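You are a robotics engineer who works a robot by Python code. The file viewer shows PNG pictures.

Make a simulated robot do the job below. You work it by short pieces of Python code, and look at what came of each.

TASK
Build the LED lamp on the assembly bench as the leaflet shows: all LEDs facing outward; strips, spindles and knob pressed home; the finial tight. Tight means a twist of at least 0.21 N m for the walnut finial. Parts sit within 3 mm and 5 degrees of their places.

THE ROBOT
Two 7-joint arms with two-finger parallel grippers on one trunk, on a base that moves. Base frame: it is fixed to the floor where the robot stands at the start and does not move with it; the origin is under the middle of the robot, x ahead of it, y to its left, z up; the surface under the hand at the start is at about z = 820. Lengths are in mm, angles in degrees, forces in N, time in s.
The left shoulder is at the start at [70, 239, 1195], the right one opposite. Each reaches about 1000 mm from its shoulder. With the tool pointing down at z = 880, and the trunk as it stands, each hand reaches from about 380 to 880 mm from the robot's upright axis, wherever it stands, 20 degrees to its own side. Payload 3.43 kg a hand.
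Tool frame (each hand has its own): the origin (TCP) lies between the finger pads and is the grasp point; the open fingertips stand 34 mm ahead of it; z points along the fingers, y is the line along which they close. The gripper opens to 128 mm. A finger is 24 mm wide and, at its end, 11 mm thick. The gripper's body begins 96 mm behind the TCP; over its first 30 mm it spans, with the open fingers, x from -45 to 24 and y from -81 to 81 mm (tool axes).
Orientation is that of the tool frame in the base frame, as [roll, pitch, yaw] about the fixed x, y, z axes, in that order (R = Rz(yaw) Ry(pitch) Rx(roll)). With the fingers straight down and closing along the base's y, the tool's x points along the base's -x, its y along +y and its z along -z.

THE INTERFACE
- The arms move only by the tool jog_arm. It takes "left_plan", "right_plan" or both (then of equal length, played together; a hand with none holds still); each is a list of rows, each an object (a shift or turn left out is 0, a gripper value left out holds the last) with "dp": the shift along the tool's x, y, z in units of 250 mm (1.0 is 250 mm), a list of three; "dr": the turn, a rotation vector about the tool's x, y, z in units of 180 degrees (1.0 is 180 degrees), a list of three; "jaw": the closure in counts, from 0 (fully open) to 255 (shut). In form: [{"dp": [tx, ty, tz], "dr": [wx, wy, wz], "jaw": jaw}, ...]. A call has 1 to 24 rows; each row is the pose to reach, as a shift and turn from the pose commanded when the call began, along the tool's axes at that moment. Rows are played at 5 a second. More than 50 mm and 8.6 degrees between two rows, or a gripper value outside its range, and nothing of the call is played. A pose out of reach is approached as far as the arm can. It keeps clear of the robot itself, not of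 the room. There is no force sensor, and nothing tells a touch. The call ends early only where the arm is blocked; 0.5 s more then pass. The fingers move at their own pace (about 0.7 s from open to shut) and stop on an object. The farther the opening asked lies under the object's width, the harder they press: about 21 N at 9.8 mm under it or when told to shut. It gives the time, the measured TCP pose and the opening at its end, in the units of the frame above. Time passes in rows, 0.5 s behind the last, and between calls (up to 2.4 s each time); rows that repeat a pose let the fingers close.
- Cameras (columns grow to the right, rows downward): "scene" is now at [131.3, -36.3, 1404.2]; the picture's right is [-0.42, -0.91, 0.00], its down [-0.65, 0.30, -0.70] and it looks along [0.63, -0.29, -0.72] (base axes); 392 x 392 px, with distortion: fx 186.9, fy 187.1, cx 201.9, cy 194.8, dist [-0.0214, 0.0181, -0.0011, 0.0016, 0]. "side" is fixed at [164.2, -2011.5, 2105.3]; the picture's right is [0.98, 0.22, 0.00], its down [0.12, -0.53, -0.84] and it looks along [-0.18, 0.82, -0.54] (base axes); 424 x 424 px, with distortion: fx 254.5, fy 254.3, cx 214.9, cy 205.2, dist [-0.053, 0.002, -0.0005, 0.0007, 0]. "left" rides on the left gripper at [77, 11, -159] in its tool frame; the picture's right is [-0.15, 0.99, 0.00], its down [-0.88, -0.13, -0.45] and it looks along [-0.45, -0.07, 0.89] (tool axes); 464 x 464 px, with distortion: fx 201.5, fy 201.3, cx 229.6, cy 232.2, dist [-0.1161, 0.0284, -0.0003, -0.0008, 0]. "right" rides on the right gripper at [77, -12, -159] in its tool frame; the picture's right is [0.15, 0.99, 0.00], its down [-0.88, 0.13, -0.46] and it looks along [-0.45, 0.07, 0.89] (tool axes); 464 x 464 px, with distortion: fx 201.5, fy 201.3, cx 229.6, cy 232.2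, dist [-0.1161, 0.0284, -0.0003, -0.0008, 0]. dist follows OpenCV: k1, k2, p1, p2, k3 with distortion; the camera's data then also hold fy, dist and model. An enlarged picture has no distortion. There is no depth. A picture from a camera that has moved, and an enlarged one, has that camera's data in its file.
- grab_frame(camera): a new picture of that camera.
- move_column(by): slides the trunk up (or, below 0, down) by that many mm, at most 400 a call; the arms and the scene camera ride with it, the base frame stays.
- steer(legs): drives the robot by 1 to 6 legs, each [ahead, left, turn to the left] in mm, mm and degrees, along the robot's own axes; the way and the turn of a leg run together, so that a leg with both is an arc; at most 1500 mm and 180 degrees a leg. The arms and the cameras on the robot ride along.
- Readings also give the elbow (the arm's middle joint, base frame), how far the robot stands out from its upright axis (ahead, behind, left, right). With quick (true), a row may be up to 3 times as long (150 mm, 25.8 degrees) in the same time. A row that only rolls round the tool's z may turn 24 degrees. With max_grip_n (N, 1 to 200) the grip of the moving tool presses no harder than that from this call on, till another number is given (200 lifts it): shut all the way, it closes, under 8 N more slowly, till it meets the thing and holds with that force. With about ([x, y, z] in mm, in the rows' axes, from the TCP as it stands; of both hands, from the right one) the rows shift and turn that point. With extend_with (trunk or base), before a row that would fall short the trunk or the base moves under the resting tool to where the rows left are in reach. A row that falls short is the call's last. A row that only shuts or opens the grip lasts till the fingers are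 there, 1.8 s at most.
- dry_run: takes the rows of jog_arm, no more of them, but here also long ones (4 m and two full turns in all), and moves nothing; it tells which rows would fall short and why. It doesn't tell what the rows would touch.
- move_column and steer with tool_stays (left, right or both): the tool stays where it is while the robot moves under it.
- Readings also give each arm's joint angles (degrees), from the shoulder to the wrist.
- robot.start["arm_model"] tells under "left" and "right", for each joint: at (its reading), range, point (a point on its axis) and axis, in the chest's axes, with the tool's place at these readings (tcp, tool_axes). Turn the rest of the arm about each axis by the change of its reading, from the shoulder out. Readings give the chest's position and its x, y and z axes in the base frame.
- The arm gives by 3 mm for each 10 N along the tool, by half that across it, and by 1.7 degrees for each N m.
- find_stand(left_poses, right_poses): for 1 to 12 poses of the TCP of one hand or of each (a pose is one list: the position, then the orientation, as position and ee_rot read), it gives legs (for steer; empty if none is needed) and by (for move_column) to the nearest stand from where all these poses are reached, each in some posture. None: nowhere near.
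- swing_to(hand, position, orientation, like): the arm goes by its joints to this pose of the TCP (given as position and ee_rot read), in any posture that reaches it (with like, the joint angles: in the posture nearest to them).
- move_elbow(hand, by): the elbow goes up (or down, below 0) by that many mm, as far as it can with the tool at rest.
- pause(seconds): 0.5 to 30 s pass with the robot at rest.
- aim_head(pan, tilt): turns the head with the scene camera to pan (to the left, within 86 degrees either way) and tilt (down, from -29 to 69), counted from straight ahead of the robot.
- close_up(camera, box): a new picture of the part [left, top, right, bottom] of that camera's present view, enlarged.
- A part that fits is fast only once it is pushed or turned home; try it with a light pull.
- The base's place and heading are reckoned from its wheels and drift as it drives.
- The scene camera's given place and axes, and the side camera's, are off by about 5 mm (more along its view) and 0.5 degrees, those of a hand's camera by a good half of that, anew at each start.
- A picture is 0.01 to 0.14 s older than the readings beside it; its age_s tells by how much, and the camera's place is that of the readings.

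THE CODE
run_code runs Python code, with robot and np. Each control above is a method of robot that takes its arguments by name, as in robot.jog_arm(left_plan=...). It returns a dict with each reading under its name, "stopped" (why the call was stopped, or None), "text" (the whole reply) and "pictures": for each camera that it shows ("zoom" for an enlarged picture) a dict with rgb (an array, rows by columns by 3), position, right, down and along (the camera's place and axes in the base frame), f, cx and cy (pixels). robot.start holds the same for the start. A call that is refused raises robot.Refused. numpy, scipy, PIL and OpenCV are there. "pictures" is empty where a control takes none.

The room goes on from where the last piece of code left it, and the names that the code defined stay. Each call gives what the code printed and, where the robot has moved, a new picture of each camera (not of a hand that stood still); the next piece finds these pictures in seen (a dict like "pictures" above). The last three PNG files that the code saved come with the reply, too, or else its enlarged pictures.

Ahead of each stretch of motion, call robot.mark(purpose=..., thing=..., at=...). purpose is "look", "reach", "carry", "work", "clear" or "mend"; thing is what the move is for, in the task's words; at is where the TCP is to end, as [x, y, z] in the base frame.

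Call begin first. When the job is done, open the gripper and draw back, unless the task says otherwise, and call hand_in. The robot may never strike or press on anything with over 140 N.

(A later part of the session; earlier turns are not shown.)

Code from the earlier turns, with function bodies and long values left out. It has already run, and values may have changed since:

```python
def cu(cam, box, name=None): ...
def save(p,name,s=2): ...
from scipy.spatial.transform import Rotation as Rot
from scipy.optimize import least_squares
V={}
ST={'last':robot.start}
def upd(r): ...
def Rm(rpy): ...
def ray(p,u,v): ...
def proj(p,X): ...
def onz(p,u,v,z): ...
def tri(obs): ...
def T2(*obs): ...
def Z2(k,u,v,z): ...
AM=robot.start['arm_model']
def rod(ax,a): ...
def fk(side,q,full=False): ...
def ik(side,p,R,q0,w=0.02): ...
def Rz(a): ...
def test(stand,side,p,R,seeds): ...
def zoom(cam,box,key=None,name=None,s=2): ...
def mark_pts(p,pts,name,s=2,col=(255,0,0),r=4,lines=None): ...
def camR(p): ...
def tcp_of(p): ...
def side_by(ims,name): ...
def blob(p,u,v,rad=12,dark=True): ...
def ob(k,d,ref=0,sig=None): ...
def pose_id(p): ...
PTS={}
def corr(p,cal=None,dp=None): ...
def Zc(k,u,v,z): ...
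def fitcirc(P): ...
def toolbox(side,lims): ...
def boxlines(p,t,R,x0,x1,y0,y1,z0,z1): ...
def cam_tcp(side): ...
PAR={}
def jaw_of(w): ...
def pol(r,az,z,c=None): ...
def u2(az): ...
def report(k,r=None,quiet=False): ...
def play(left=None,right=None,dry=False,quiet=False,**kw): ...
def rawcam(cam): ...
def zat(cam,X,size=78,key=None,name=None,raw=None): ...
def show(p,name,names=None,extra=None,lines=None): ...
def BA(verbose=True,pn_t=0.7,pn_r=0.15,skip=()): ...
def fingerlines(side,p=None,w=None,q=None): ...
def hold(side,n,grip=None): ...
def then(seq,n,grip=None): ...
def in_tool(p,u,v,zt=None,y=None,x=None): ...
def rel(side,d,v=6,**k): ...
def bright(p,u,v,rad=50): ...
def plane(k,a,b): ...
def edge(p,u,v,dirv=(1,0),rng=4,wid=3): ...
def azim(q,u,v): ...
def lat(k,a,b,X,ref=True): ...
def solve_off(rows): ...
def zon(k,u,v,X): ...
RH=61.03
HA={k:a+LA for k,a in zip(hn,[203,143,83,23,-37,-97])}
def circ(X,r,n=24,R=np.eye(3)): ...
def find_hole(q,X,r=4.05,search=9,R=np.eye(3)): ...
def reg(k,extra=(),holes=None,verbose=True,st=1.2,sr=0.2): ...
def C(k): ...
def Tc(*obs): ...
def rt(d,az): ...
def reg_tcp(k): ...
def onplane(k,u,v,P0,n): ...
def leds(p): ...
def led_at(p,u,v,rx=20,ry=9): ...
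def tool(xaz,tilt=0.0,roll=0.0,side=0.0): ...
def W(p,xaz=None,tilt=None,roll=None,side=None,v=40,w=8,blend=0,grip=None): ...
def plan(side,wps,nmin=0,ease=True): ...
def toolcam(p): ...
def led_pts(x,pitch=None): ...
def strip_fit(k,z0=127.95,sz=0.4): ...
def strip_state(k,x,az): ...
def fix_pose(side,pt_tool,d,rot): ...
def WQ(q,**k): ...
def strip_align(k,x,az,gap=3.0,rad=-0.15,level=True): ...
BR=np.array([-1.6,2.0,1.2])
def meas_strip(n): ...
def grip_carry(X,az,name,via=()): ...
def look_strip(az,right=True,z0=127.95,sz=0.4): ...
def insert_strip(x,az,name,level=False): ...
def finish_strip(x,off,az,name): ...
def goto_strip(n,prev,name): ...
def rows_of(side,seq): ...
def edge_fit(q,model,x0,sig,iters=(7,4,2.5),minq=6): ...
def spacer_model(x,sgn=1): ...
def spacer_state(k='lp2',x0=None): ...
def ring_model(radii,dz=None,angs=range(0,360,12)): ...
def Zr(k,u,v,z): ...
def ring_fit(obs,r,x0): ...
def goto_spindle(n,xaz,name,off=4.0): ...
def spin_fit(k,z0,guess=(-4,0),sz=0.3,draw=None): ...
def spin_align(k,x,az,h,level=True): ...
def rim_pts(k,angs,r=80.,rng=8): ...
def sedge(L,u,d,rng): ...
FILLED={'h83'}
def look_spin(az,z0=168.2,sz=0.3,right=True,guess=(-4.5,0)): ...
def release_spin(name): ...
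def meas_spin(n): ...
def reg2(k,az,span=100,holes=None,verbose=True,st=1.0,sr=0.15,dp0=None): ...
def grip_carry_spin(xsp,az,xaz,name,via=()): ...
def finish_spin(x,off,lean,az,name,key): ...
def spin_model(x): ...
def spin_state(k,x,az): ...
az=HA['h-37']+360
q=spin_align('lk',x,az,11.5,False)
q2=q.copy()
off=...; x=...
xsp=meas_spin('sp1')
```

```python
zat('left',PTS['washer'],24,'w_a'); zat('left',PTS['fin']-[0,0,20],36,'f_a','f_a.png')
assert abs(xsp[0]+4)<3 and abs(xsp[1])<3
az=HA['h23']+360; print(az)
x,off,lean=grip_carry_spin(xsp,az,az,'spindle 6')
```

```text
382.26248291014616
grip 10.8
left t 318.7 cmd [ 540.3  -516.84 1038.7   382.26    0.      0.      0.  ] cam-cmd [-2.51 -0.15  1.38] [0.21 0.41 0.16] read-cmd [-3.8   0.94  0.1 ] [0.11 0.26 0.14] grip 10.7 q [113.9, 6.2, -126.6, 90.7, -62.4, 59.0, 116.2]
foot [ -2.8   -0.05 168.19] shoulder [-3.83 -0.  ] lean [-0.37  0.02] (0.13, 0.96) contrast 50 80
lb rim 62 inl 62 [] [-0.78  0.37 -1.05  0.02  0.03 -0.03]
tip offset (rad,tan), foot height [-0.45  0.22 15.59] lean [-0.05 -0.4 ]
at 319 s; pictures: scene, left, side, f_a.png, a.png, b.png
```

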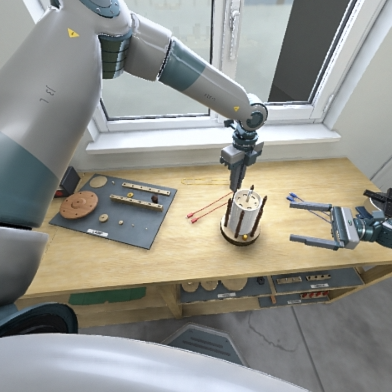

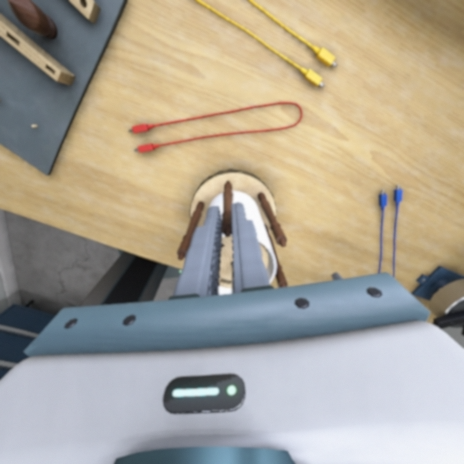

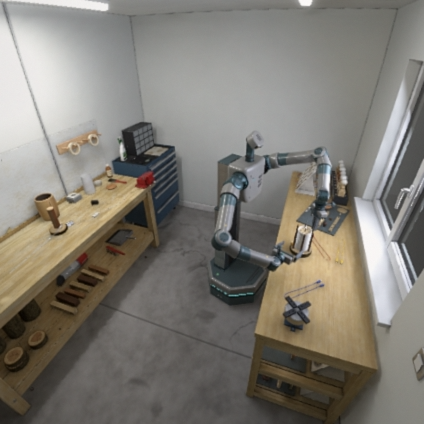

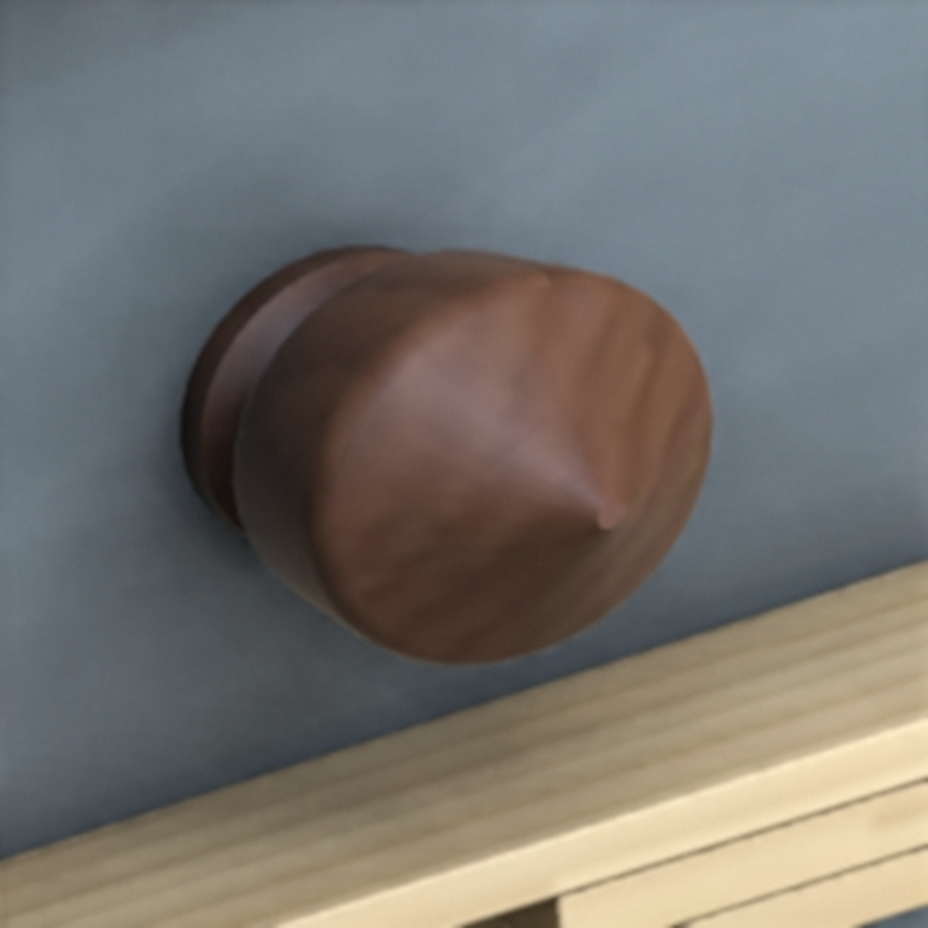

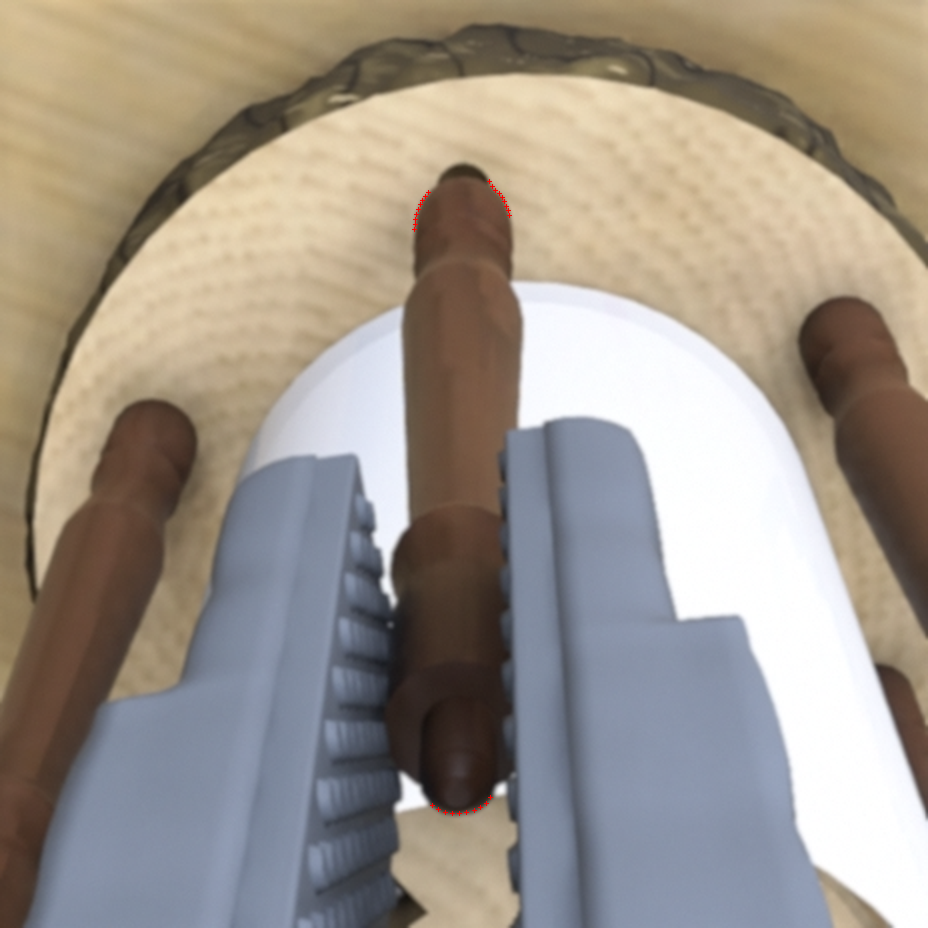

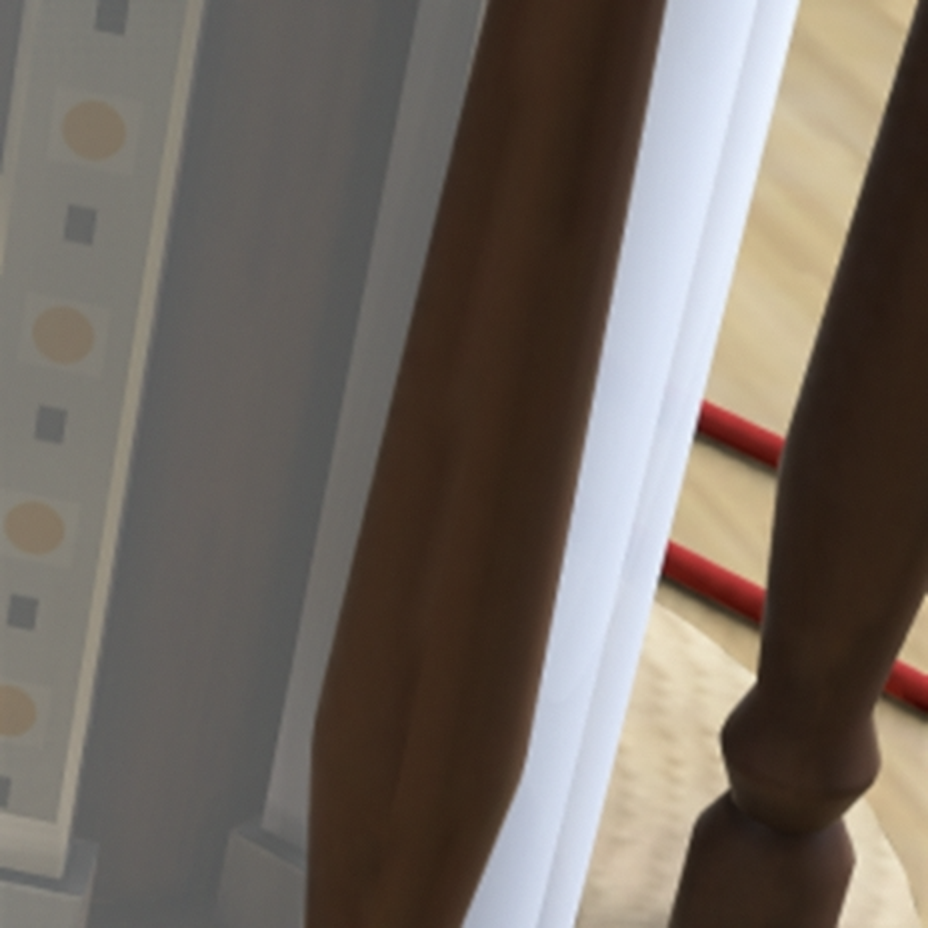

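```python
q=PAR['left'].copy(); q[:3]+=0.45*u2(az); q[2]-=4.1; q2=q.copy(); q2[2]-=8
robot.mark(purpose="work", thing='spindle 6', at=(q2[:3]-[0,0,6]).tolist())
play(left=plan('left',[WQ(q,v=2.5),WQ(q2,v=3.5)]),quiet=True)
x,off,lean=look_spin(az,right=False)
if off[2]>6 or np.hypot(*off[:2])>1.0: print('NOT IN')
else:
    play(left=then(rel('left',[0,0,-(3.5+2.8)-6.3],v=3.5),1))
    x,off,lean=look_spin(az,right=False)
    play(left=rel('left',[0,0,7.3],v=4)); FILLED.add('h23')
    x,off,lean=look_spin(az,right=False)
zat('scene',pol(0,0,940),60,'sc_l','b.png')
```

```text
foot [ -2.94   0.06 168.18] shoulder [-3.8  -0.01] lean [-0.31 -0.03] (0.07, 1.0) contrast 60 153
lb rim 61 inl 61 [] [-0.96  0.6  -0.76  0.02  0.04 -0.03]
tip offset (rad,tan), foot height [0.29 0.47 3.12] lean [-0.04 -0.35]
left t 321.7 cmd [ 540.72 -516.67 1014.    382.26    0.      0.      0.  ] cam-cmd [-1.55  0.22  8.43] [0.13 0.21 0.18] read-cmd [-1.12  1.77  7.2 ] [0.02 0.22 0.14] grip 10.7 q [112.2, 5.9, -127.5, 90.1, -63.5, 57.7, 116.4]
foot [ -2.95   0.36 168.16] shoulder [-3.78 -0.08] lean [-0.3  -0.16] (0.09, 0.96) contrast 71 152
lb rim 61 inl 61 [] [-2.4   0.73 -1.24  0.04  0.02 -0.03]
tip offset (rad,tan), foot height [ 0.07  0.26 -2.24] lean [-0.15 -0.08]
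left t 322.7 cmd [ 540.72 -516.67 1021.3   382.26    0.      0.      0.  ] cam-cmd [-1.64  0.26  1.18] [0.13 0.17 0.16] read-cmd [-1.22  1.87 -0.1 ] [0.02 0.22 0.14] grip 10.7 q [112.4, 6.0, -127.5, 90.6, -63.7, 57.6, 116.7]
foot [ -2.96   0.47 168.17] shoulder [-3.79 -0.08] lean [-0.3 -0.2] (0.1, 1.0) contrast 69 149
lb rim 61 inl 61 [] [-2.4   0.69 -1.27  0.04  0.03 -0.03]
tip offset (rad,tan), foot height [ 0.08  0.21 -2.23] lean [-0.19 -0.04]
at 323 s; pictures: scene, left, side, a.png, b.png
```

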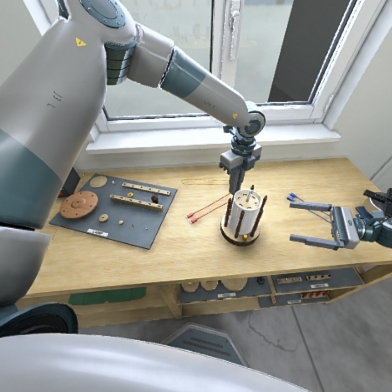

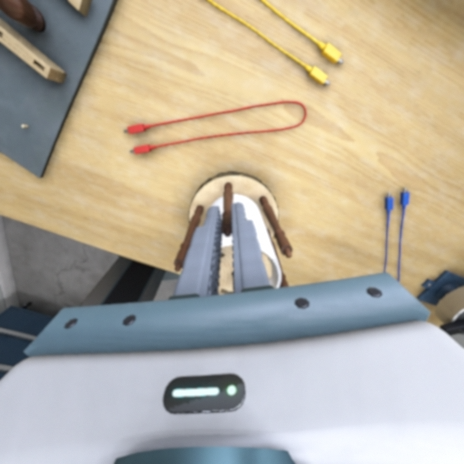

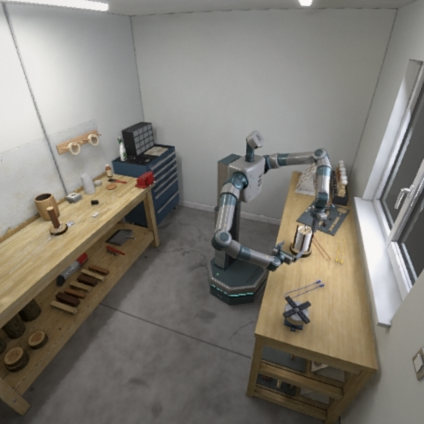

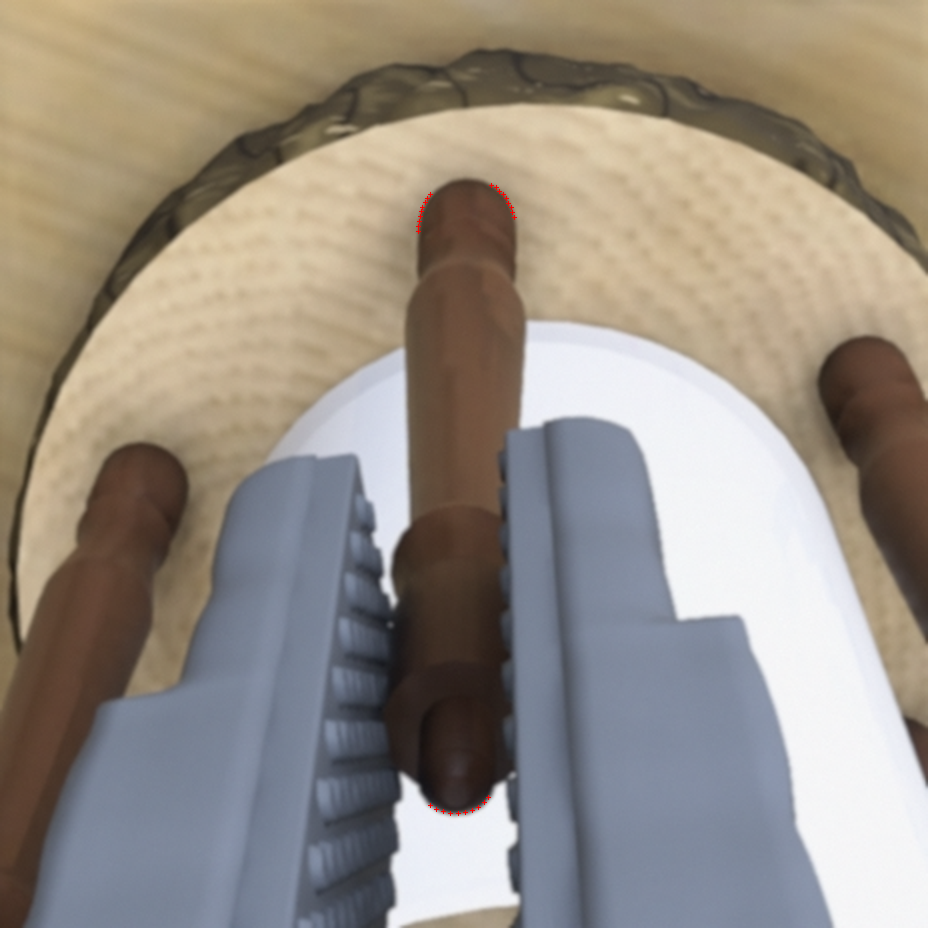

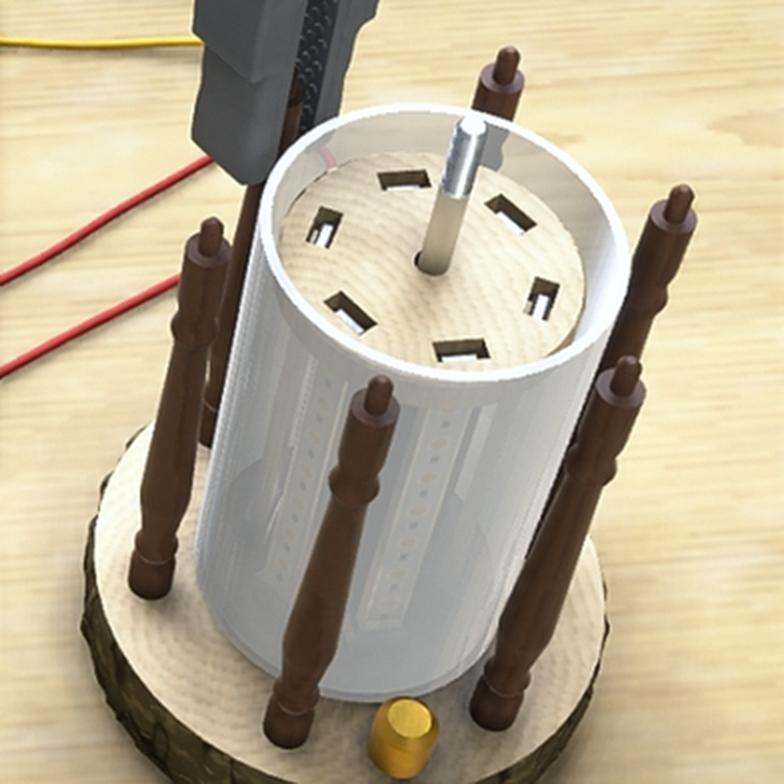

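```python
print(list(V.keys())); print({k:np.round(v,1).tolist() for k,v in PTS.items() if k.startswith('c') or k in('washer','fin')})
zat('scene',PTS['capc']-[0,0,10],50,'cap_s','a.png'); zat('side',PTS['capc']-[0,0,10],30,'cap_side','b.png')
```

```text
['s1_matL', 's1_matR', 'l0_mat', 'l0_mid', 'r0_mat', 'r0_base', 'l0_base', 'side0', 's2_base', 's2_matR', 's2_matL', 'side0_mat', 's2_cap', 'l0_cap', 'l1_base', 'l1_mat', 'r1_base', 's3_base', 'l1_cap', 'l1_rack', 'l1_fA', 'l1_fB', 'r1_fA', 'r1_fB', 'l2_knob', 'r2_base', 'r2_mat', 'l2_cap', 'l2_sp', 'r2_cap', 'l3_knob', 'r3_knob', 'l4_knob', 'r4_knob', 'l5', 'r5', 's5', 'l6', 'r6', 'l7', 'r7', 's7', 'l8', 'r8', 'l9', 'r9', 'r_sill', 's_sill', 'l10', 'r10', 'l10_sp', 'l10_w', 'l10_cap', 'l11', 'r11', 's11', 'r12', 'r13', 'l13', 'l14', 'r14', 'r14t', 'l14b', 'l15', 'l16', 'r16', 'l17', 'r17', 's17', 'l17w', 'r17w', 'l18', 'r18', 'l19', 'r19', 'l20', 'r20', 'l21', 'r21', 'ls', 'r22', 'lk', 'rk', 'sk', 'lp', 'rt', 'st', 'rb', 'lp2', 'rp2', 'sp2', 'lb', 'lsh', 'rsh', 'lsh2', 'rsh2', 'ssh2', 'lsp', 'rsp', 'w_a', 'f_a', 'sc_l']
{'c0': [669.6, 107.8, 861.9], 'c1': [697.6, 162.1, 862.0], 'c2': [758.5, 164.9, 862.2], 'c3': [791.4, 113.5, 862.2], 'c4': [763.4, 59.3, 862.1], 'c5': [702.5, 56.5, 862.0], 'capc': [730.4, 110.9, 868.7], 'coretop': [849.4, -18.5, 959.0], 'fin': [690.1, -212.9, 875.1], 'washer': [756.2, -99.4, 836.7]}
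at 323 s; pictures: a.png, b.png
```

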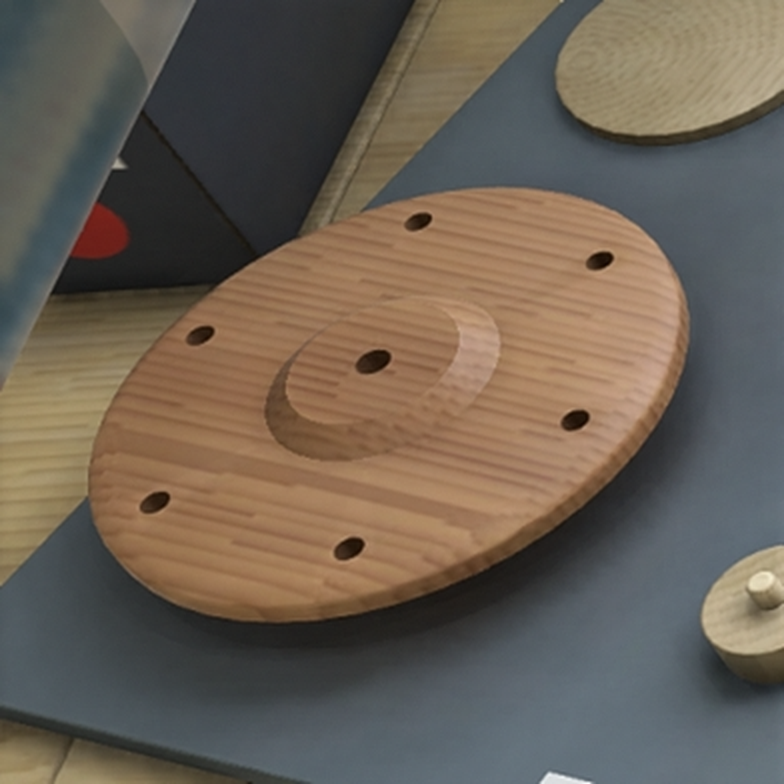

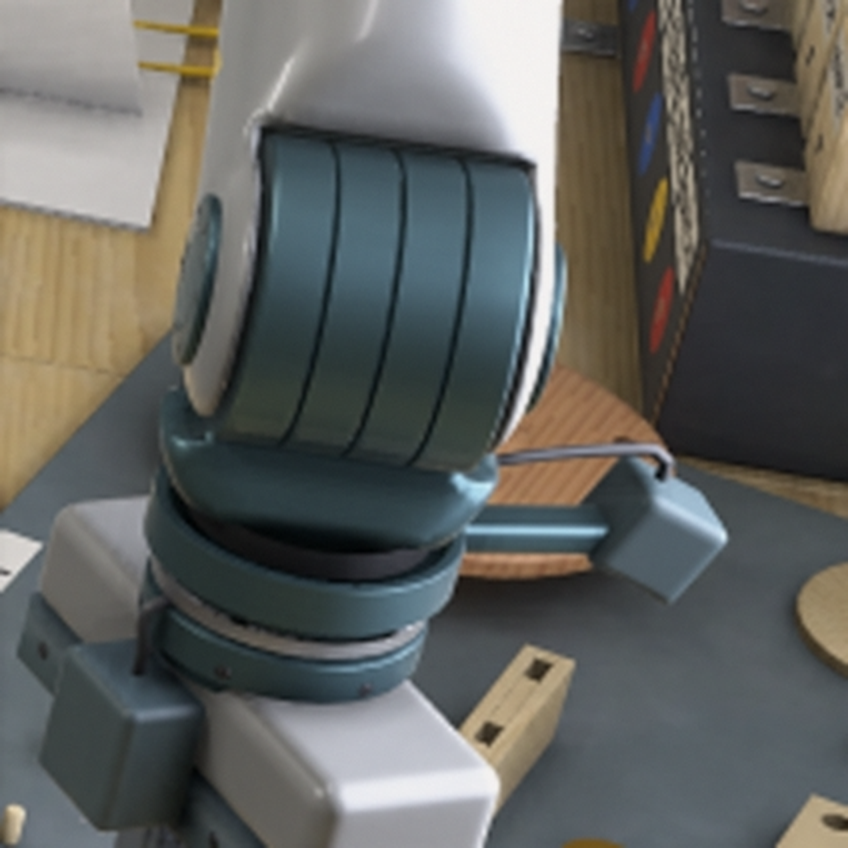

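```python
print(AM['left']['range'])
cc=PTS['capc'].copy()
def cap_pose(c,xaz,side=-10,zB=864.,rB=28.,w=104.5):
    R=tool(xaz,0,0,side); B=np.r_[c[:2],zB]+rB*u2(xaz-90); return B-R@np.array([0,w/2,34])
tp=cap_pose(cc,273); print(tp)
p0=PAR['left'][:3].copy()
wps=[W([p0[0],p0[1],1115],v=36,blend=1.2),W(np.r_[tp[:2],1060]-BR,273,0,0,-10,v=45,w=8.3,blend=1.5,grip=122),W(tp+[0,0,30]-BR,v=36)]
play(left=plan('left',wps),dry=True)
for k in ['l10_cap','l2_cap','r2_cap']:
    p=V[k]; print(k,np.round(p['position']),p['f'])
circs=lambda c:[circ(np.r_[c[:2],z],r,48) for r,z in[(22,868.7),(30,862),(73,862),(76,859),(76,852)]]
show(V['l10_cap'],'a.png',['capc'],lines=circs(cc)); save(V['l2_cap'],'b.png'); save(V['r2_cap'],'c.png')
```

```text
[[-66.0, 170.0], [-23.0, 147.0], [-147.0, 147.0], [2.0, 144.0], [-164.0, 164.0], [-115.0, 115.0], [-172.0, 172.0]]
[759.76 112.41 888.41]
24 rows; every row is in reach
l10_cap [ 772.  -27. 1189.] 606.1
l2_cap [ 598.  -77. 1222.] 766.1
r2_cap [ 304. -816. 1066.] 2132.9
at 323 s; pictures: scene, side, a.png, b.png, c.png
```

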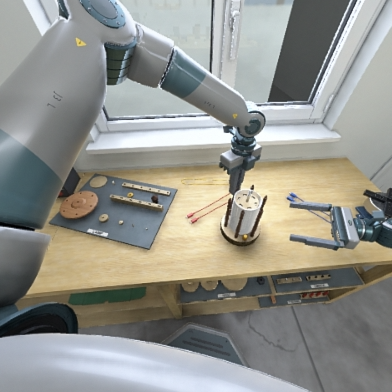

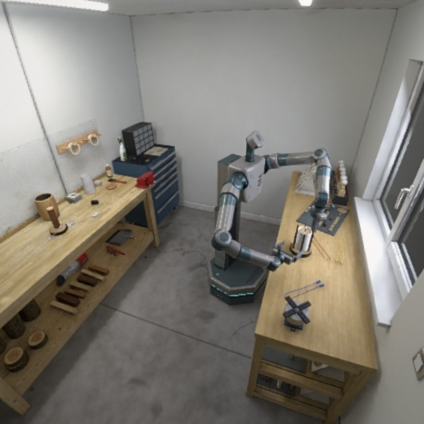

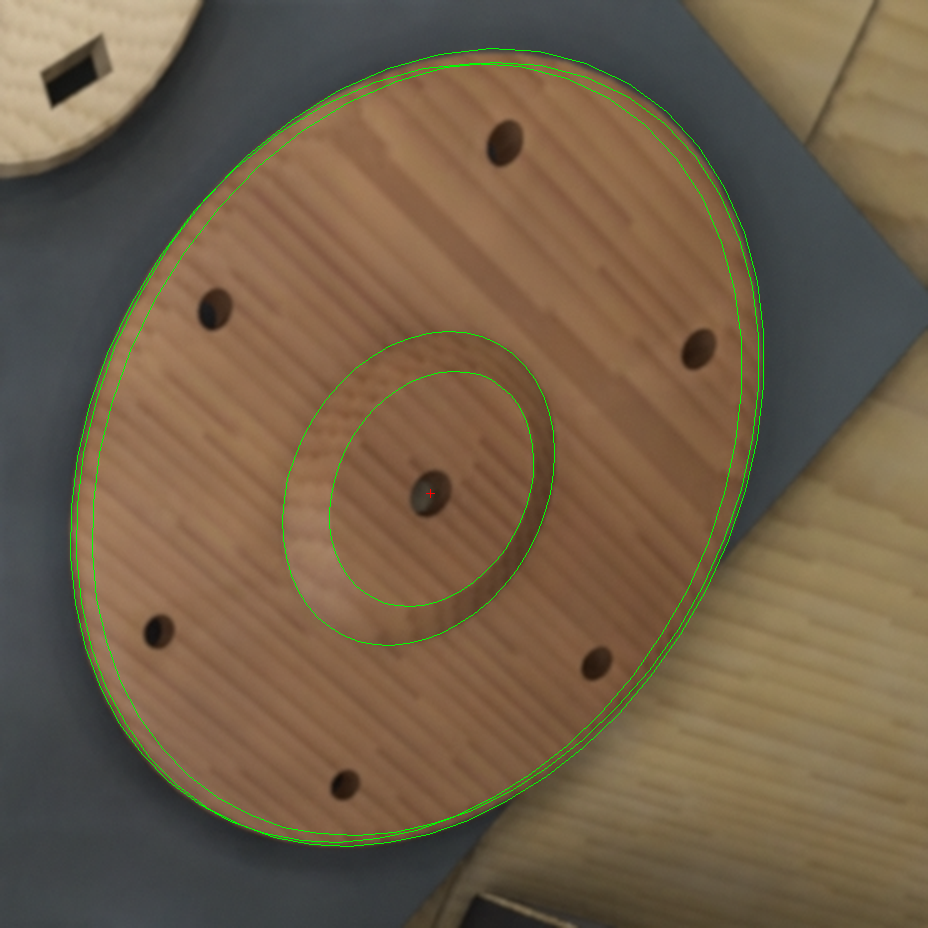

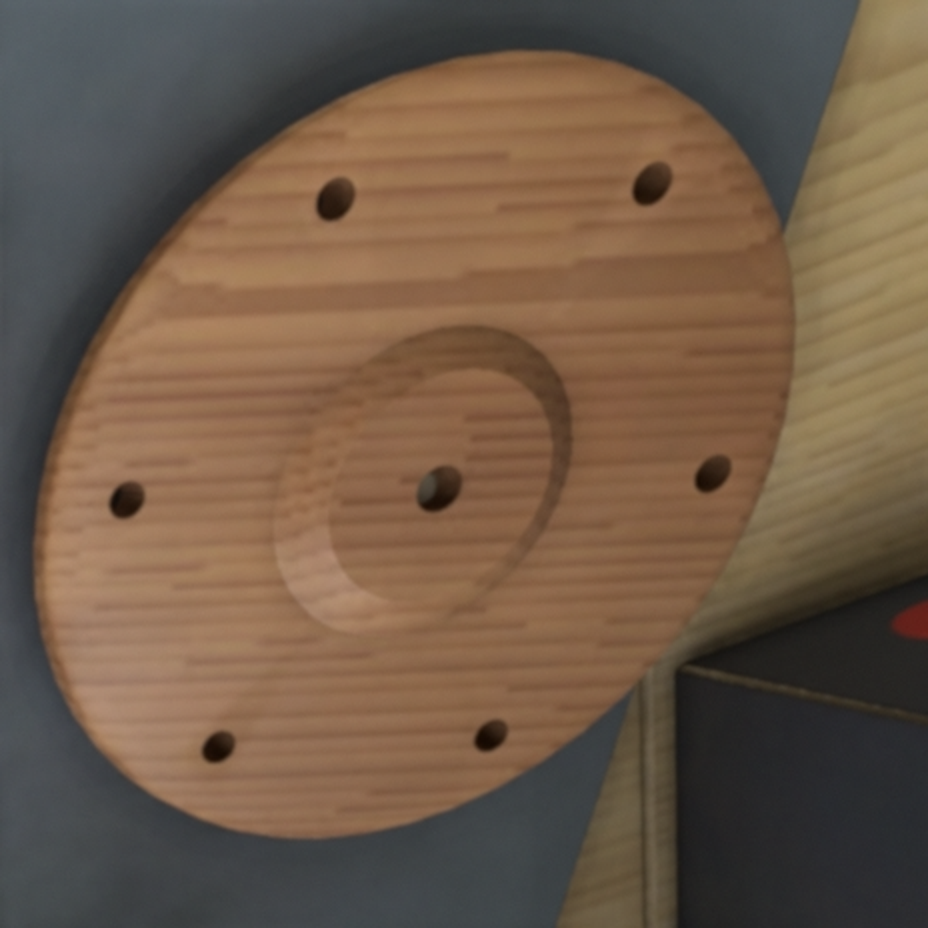

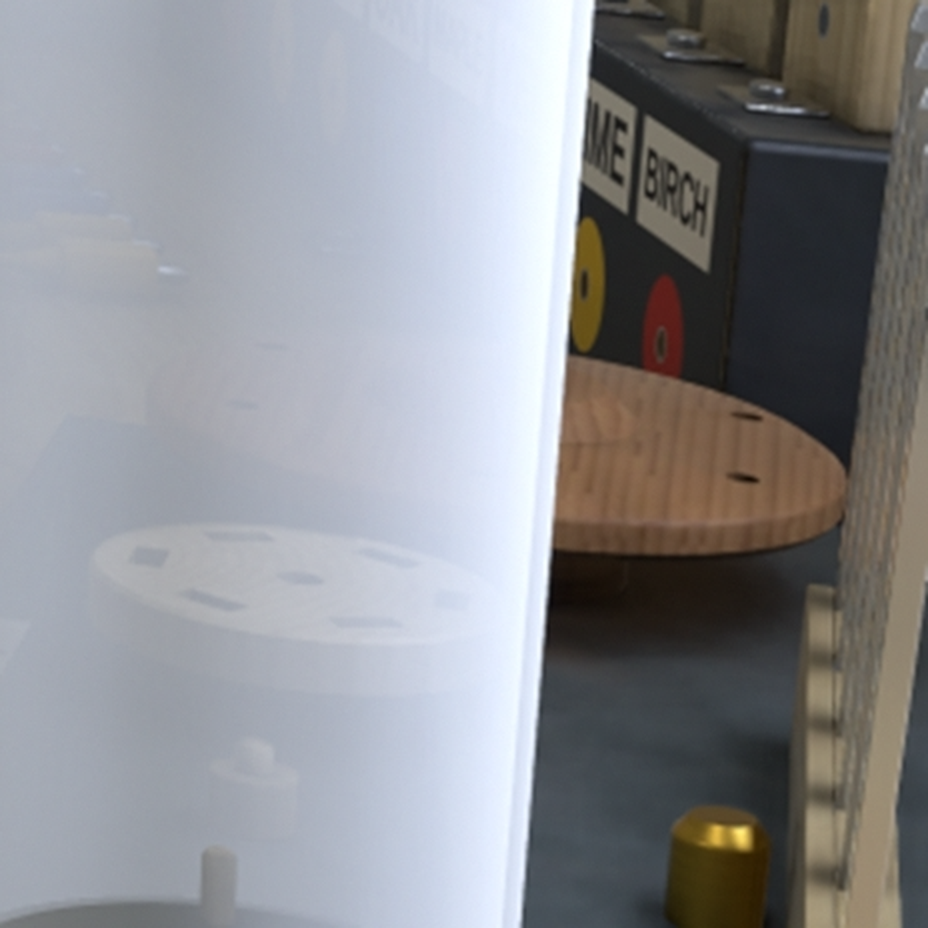

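```python
release_spin('spindle 6')
tp=cap_pose(cc,273,side=-9)
robot.mark(purpose="reach", thing="cap", at=tp.tolist())
p0=PAR['left'][:3].copy()
wps=[W([p0[0],p0[1],1115],v=36,blend=1.2),W(np.r_[tp[:2],1060]-BR,273,0,0,-9,v=45,w=8.3,blend=1.5,grip=122),W(tp+[0,0,30]-BR,v=36)]
r=play(left=plan('left',wps))
p=zat('left',cc,190,'lc1'); show(p,'a.png',['capc']+['c%d'%i for i in range(6)],lines=circs(cc)+fingerlines('left',p))
zat('scene',cc+[20,0,10],56,'sc1','b.png')
```

```text
left t 329.3 cmd [760.93 110.38 918.21 273.     0.     0.    -9.  ] cam-cmd [-1.28  2.74  2.17] [ 0.2  -0.07  0.29] read-cmd [-2.83  0.42  0.49] [0.2  0.01 0.4 ] grip 122.1 q [94.3, 67.4, -120.0, 67.5, -74.0, 74.9, -65.8]
at 329 s; pictures: scene, left, side, a.png, b.png
```

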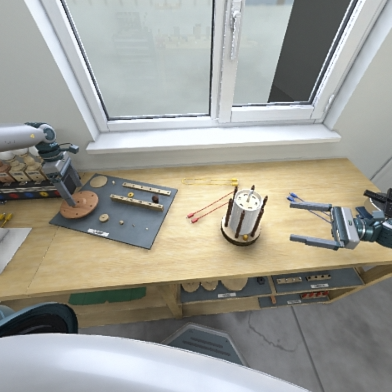

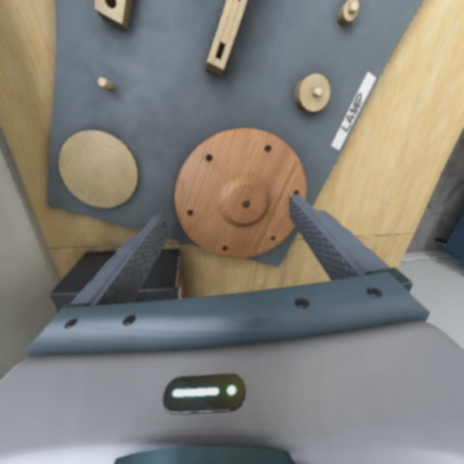

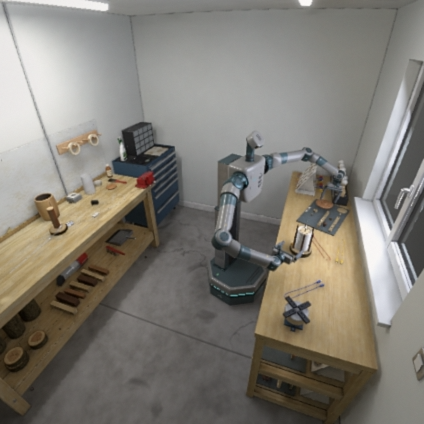

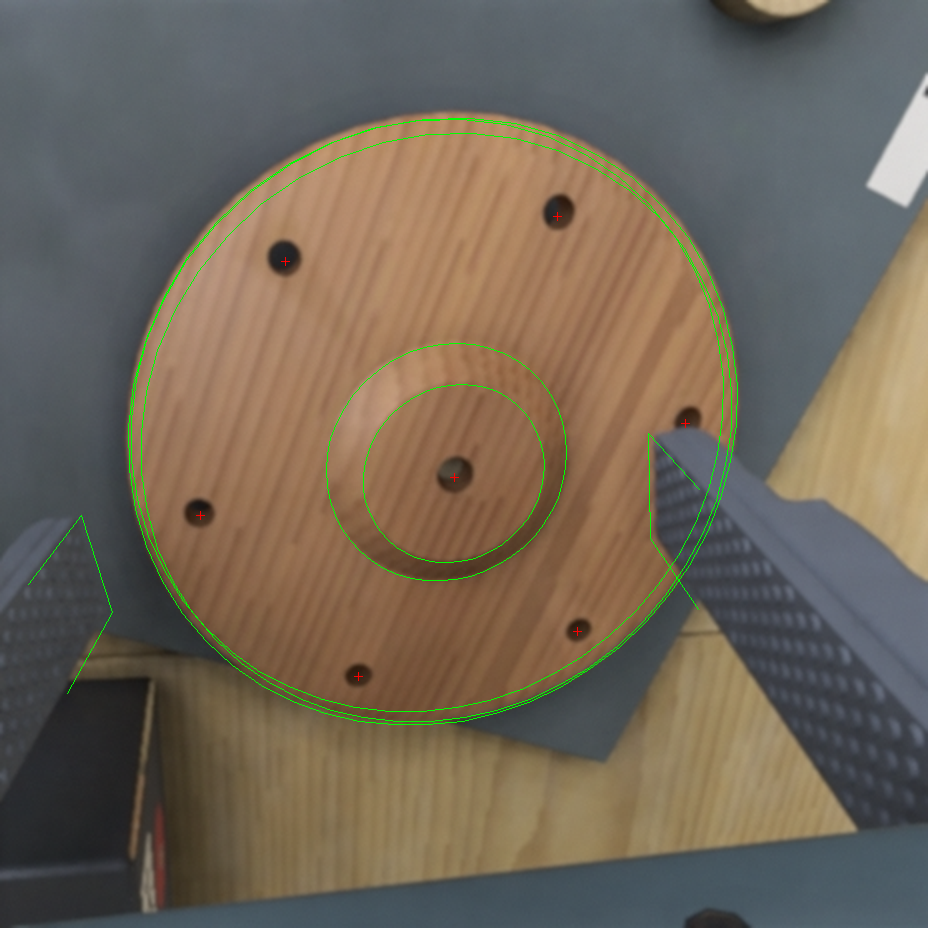

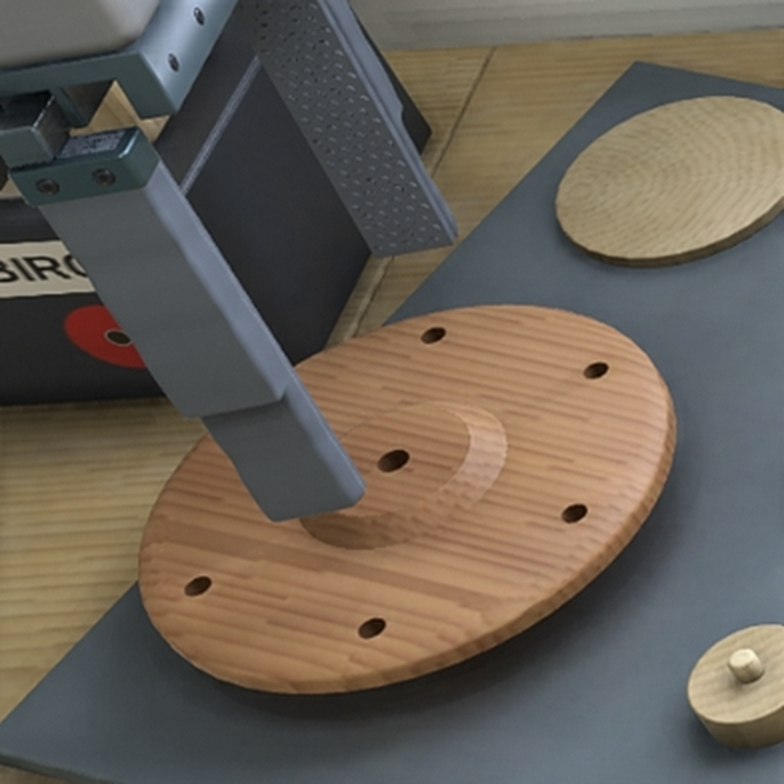

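```python
HB=6.7
def cap_pts(c,R): # c = centre of plate top, R columns = cap axes
    return [c+R@(RH*u2(60*i)) for i in range(6)]+[c+R@np.array([0,0,HB])]
def cap_fit(q,c0,R0,idx=range(7),rad=(3.6,4.5),prior=(5,5),search=6,verbose=True):
    P=cap_pts(c0,R0); obs=[]
    for i in idx:
        u=find_hole(q,P[i],r=rad[i==6],search=search,R=R0)
        if u is not None: obs.append((i,u))
    def mk(x): return c0+x[:3],Rot.from_rotvec(np.radians(x[3:])).as_matrix()@R0
    def f(x):
        P=cap_pts(*mk(x)); return np.r_[np.concatenate([(proj(q,P[i])[0]-u)/0.15 for i,u in obs]),x[:3]/prior[0],x[3:]/prior[1]]
    s=least_squares(f,np.zeros(6),loss='soft_l1'); 
    sd=np.sqrt(np.diag(np.linalg.inv(s.jac.T@s.jac)))
    if verbose: print([i for i,u in obs],'res px',np.round(s.fun[:-6]*0.15,2),'x',s.x,'sd',sd)
    return mk(s.x)+(obs,)
c0=np.r_[cc[:2],862.]; R0=Rz(183)
q=corr(V['lc1'],dp=np.zeros(6))
c1,R1,obs=cap_fit(q,c0,R0)
print(c1,R1[:,2],np.degrees(np.arctan2(R1[1,0],R1[0,0])))
c2,R2,obs=cap_fit(q,c0,R0,prior=(5,0.15))
print(c2,R2[:,2],np.degrees(np.arctan2(R2[1,0],R2[0,0])))
t,R=tcp_of(V['lc1']); print('tcp',t,'boss tip',t+R@[0,52.2,34],'rim tip',t+R@[0,-52.2,34])
zat('left',cc,78,'lc1b','a.png'); zat('left',[642,4,855],50,'lc1p','b.png')
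```

```text
[0, 1, 2, 3, 4, 5, 6] res px [-0.02  0.75 -0.05 -0.13 -0.02  0.03 -0.02  0.02  0.02 -0.05 -0.02 -0.01  0.17 -0.05] x [ 0.18 -1.19  0.97 -0.06 -0.03 -0.27] sd [0.04 0.05 0.13 0.12 0.13 0.04]
[730.62 109.68 862.97] [-0.  0.  1.] -177.26595184352146
[0, 1, 2, 3, 4, 5, 6] res px [-0.01  0.74 -0.08 -0.13 -0.03  0.04 -0.01  0.01  0.03 -0.04  0.   -0.    0.16 -0.06] x [ 0.18 -1.19  0.95 -0.04 -0.01 -0.26] sd [0.04 0.05 0.13 0.1  0.1  0.04]
[730.62 109.68 862.95] [-0.  0.  1.] -177.25940450616943
tcp [759.64 113.12 920.38] boss tip [702.89 109.95 894.88] rim tip [805.86 115.91 878.7 ]
at 329 s; pictures: a.png, b.png
```

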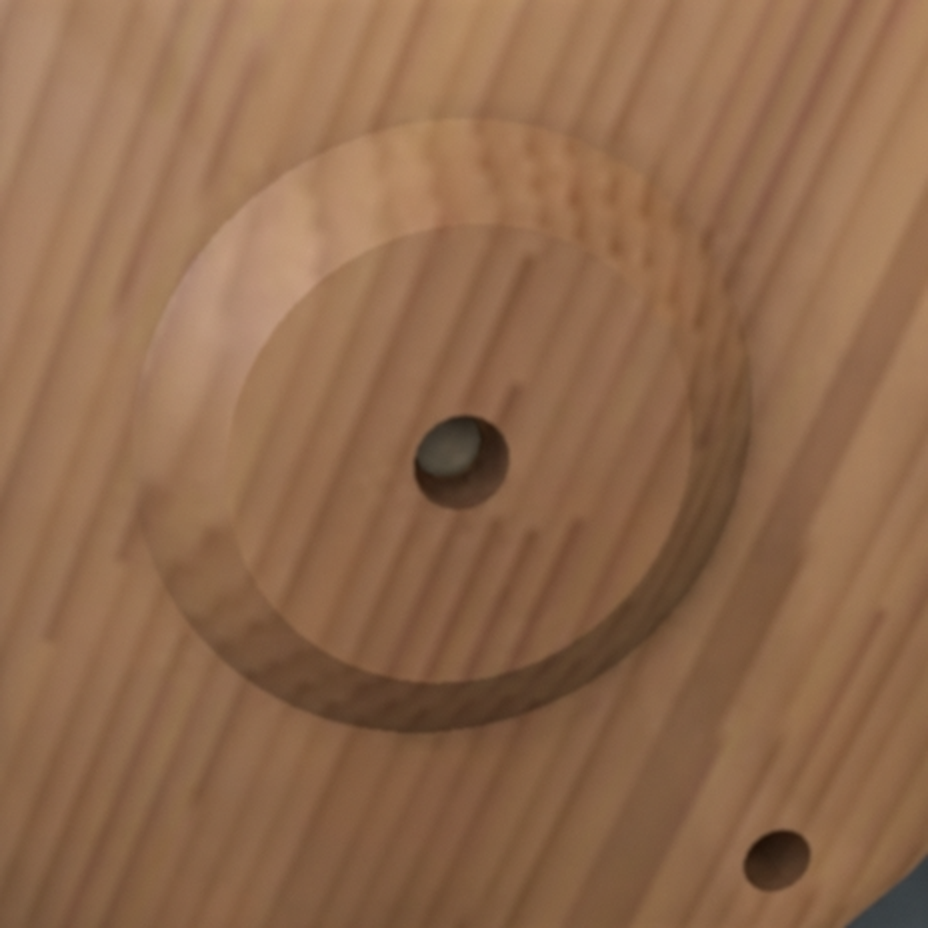

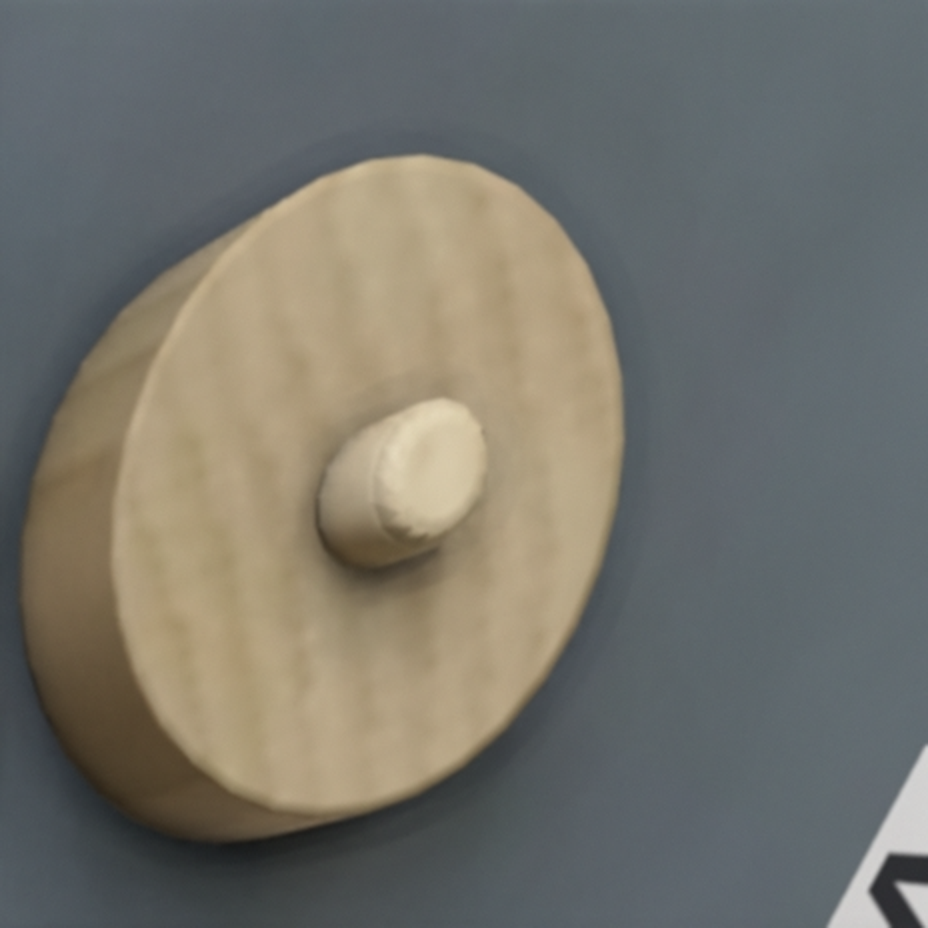

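```python
play(left=rel('left',[0.0,-1.8,-30.4],v=10))
def cap_look(key,c0,R0,prior=(5,5),name=None,idx=range(7),size=200):
    raw=rawcam('left'); p=zat('left',c0,size,key,name,raw=raw); q=corr(p,dp=np.zeros(6))
    c,Rc,obs=cap_fit(q,c0,R0,idx=idx,prior=prior); t,R=tcp_of(p); w=ST['last']['left_grip_width']
    loc=lambda X: Rc.T@(X-c)
    print('cap',c,'tilt',np.degrees(Rc[:2,2]),'az',np.degrees(np.arctan2(Rc[1,0],Rc[0,0]))%360,'| in cap: boss tip',loc(t+R@[0,w/2,34]),'rim tip',loc(t+R@[0,-w/2,34]),'w',w)
    return c,Rc,R.T@(c-t),R.T@Rc
c3,R3,ct,Rt=cap_look('lc2',c2,R2,prior=(5,.2),name='a.png')
zat('scene',cc+[-5,0,0],36,'sc2','b.png')
```

```text
left t 330.9 cmd [760.93 108.58 887.81 273.     0.     0.    -9.  ] cam-cmd [-1.67  1.38  1.94] [ 0.16 -0.03 -0.2 ] read-cmd [-0.93  1.62  1.29] [-0.   0.  -0.1] grip 122.1 q [90.3, 66.1, -119.6, 65.7, -73.1, 71.7, -67.1]
[0, 1, 2, 3, 4, 5, 6] res px [-0.69  1.36  0.02 -0.15 -0.07  0.02 -0.02 -0.04  0.07 -0.02  0.05 -0.    0.14  0.01] x [ 0.03 -0.64 -1.11 -0.07  0.07  0.02] sd [0.04 0.05 0.12 0.09 0.11 0.04]
cap [730.65 109.04 861.85] tilt [0.06 0.11] az 182.7634985033408 | in cap: boss tip [36.98  0.45  3.79] rim tip [-83.65   0.27 -15.11] w 122.1
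at 331 s; pictures: scene, left, side, a.png, b.png
```

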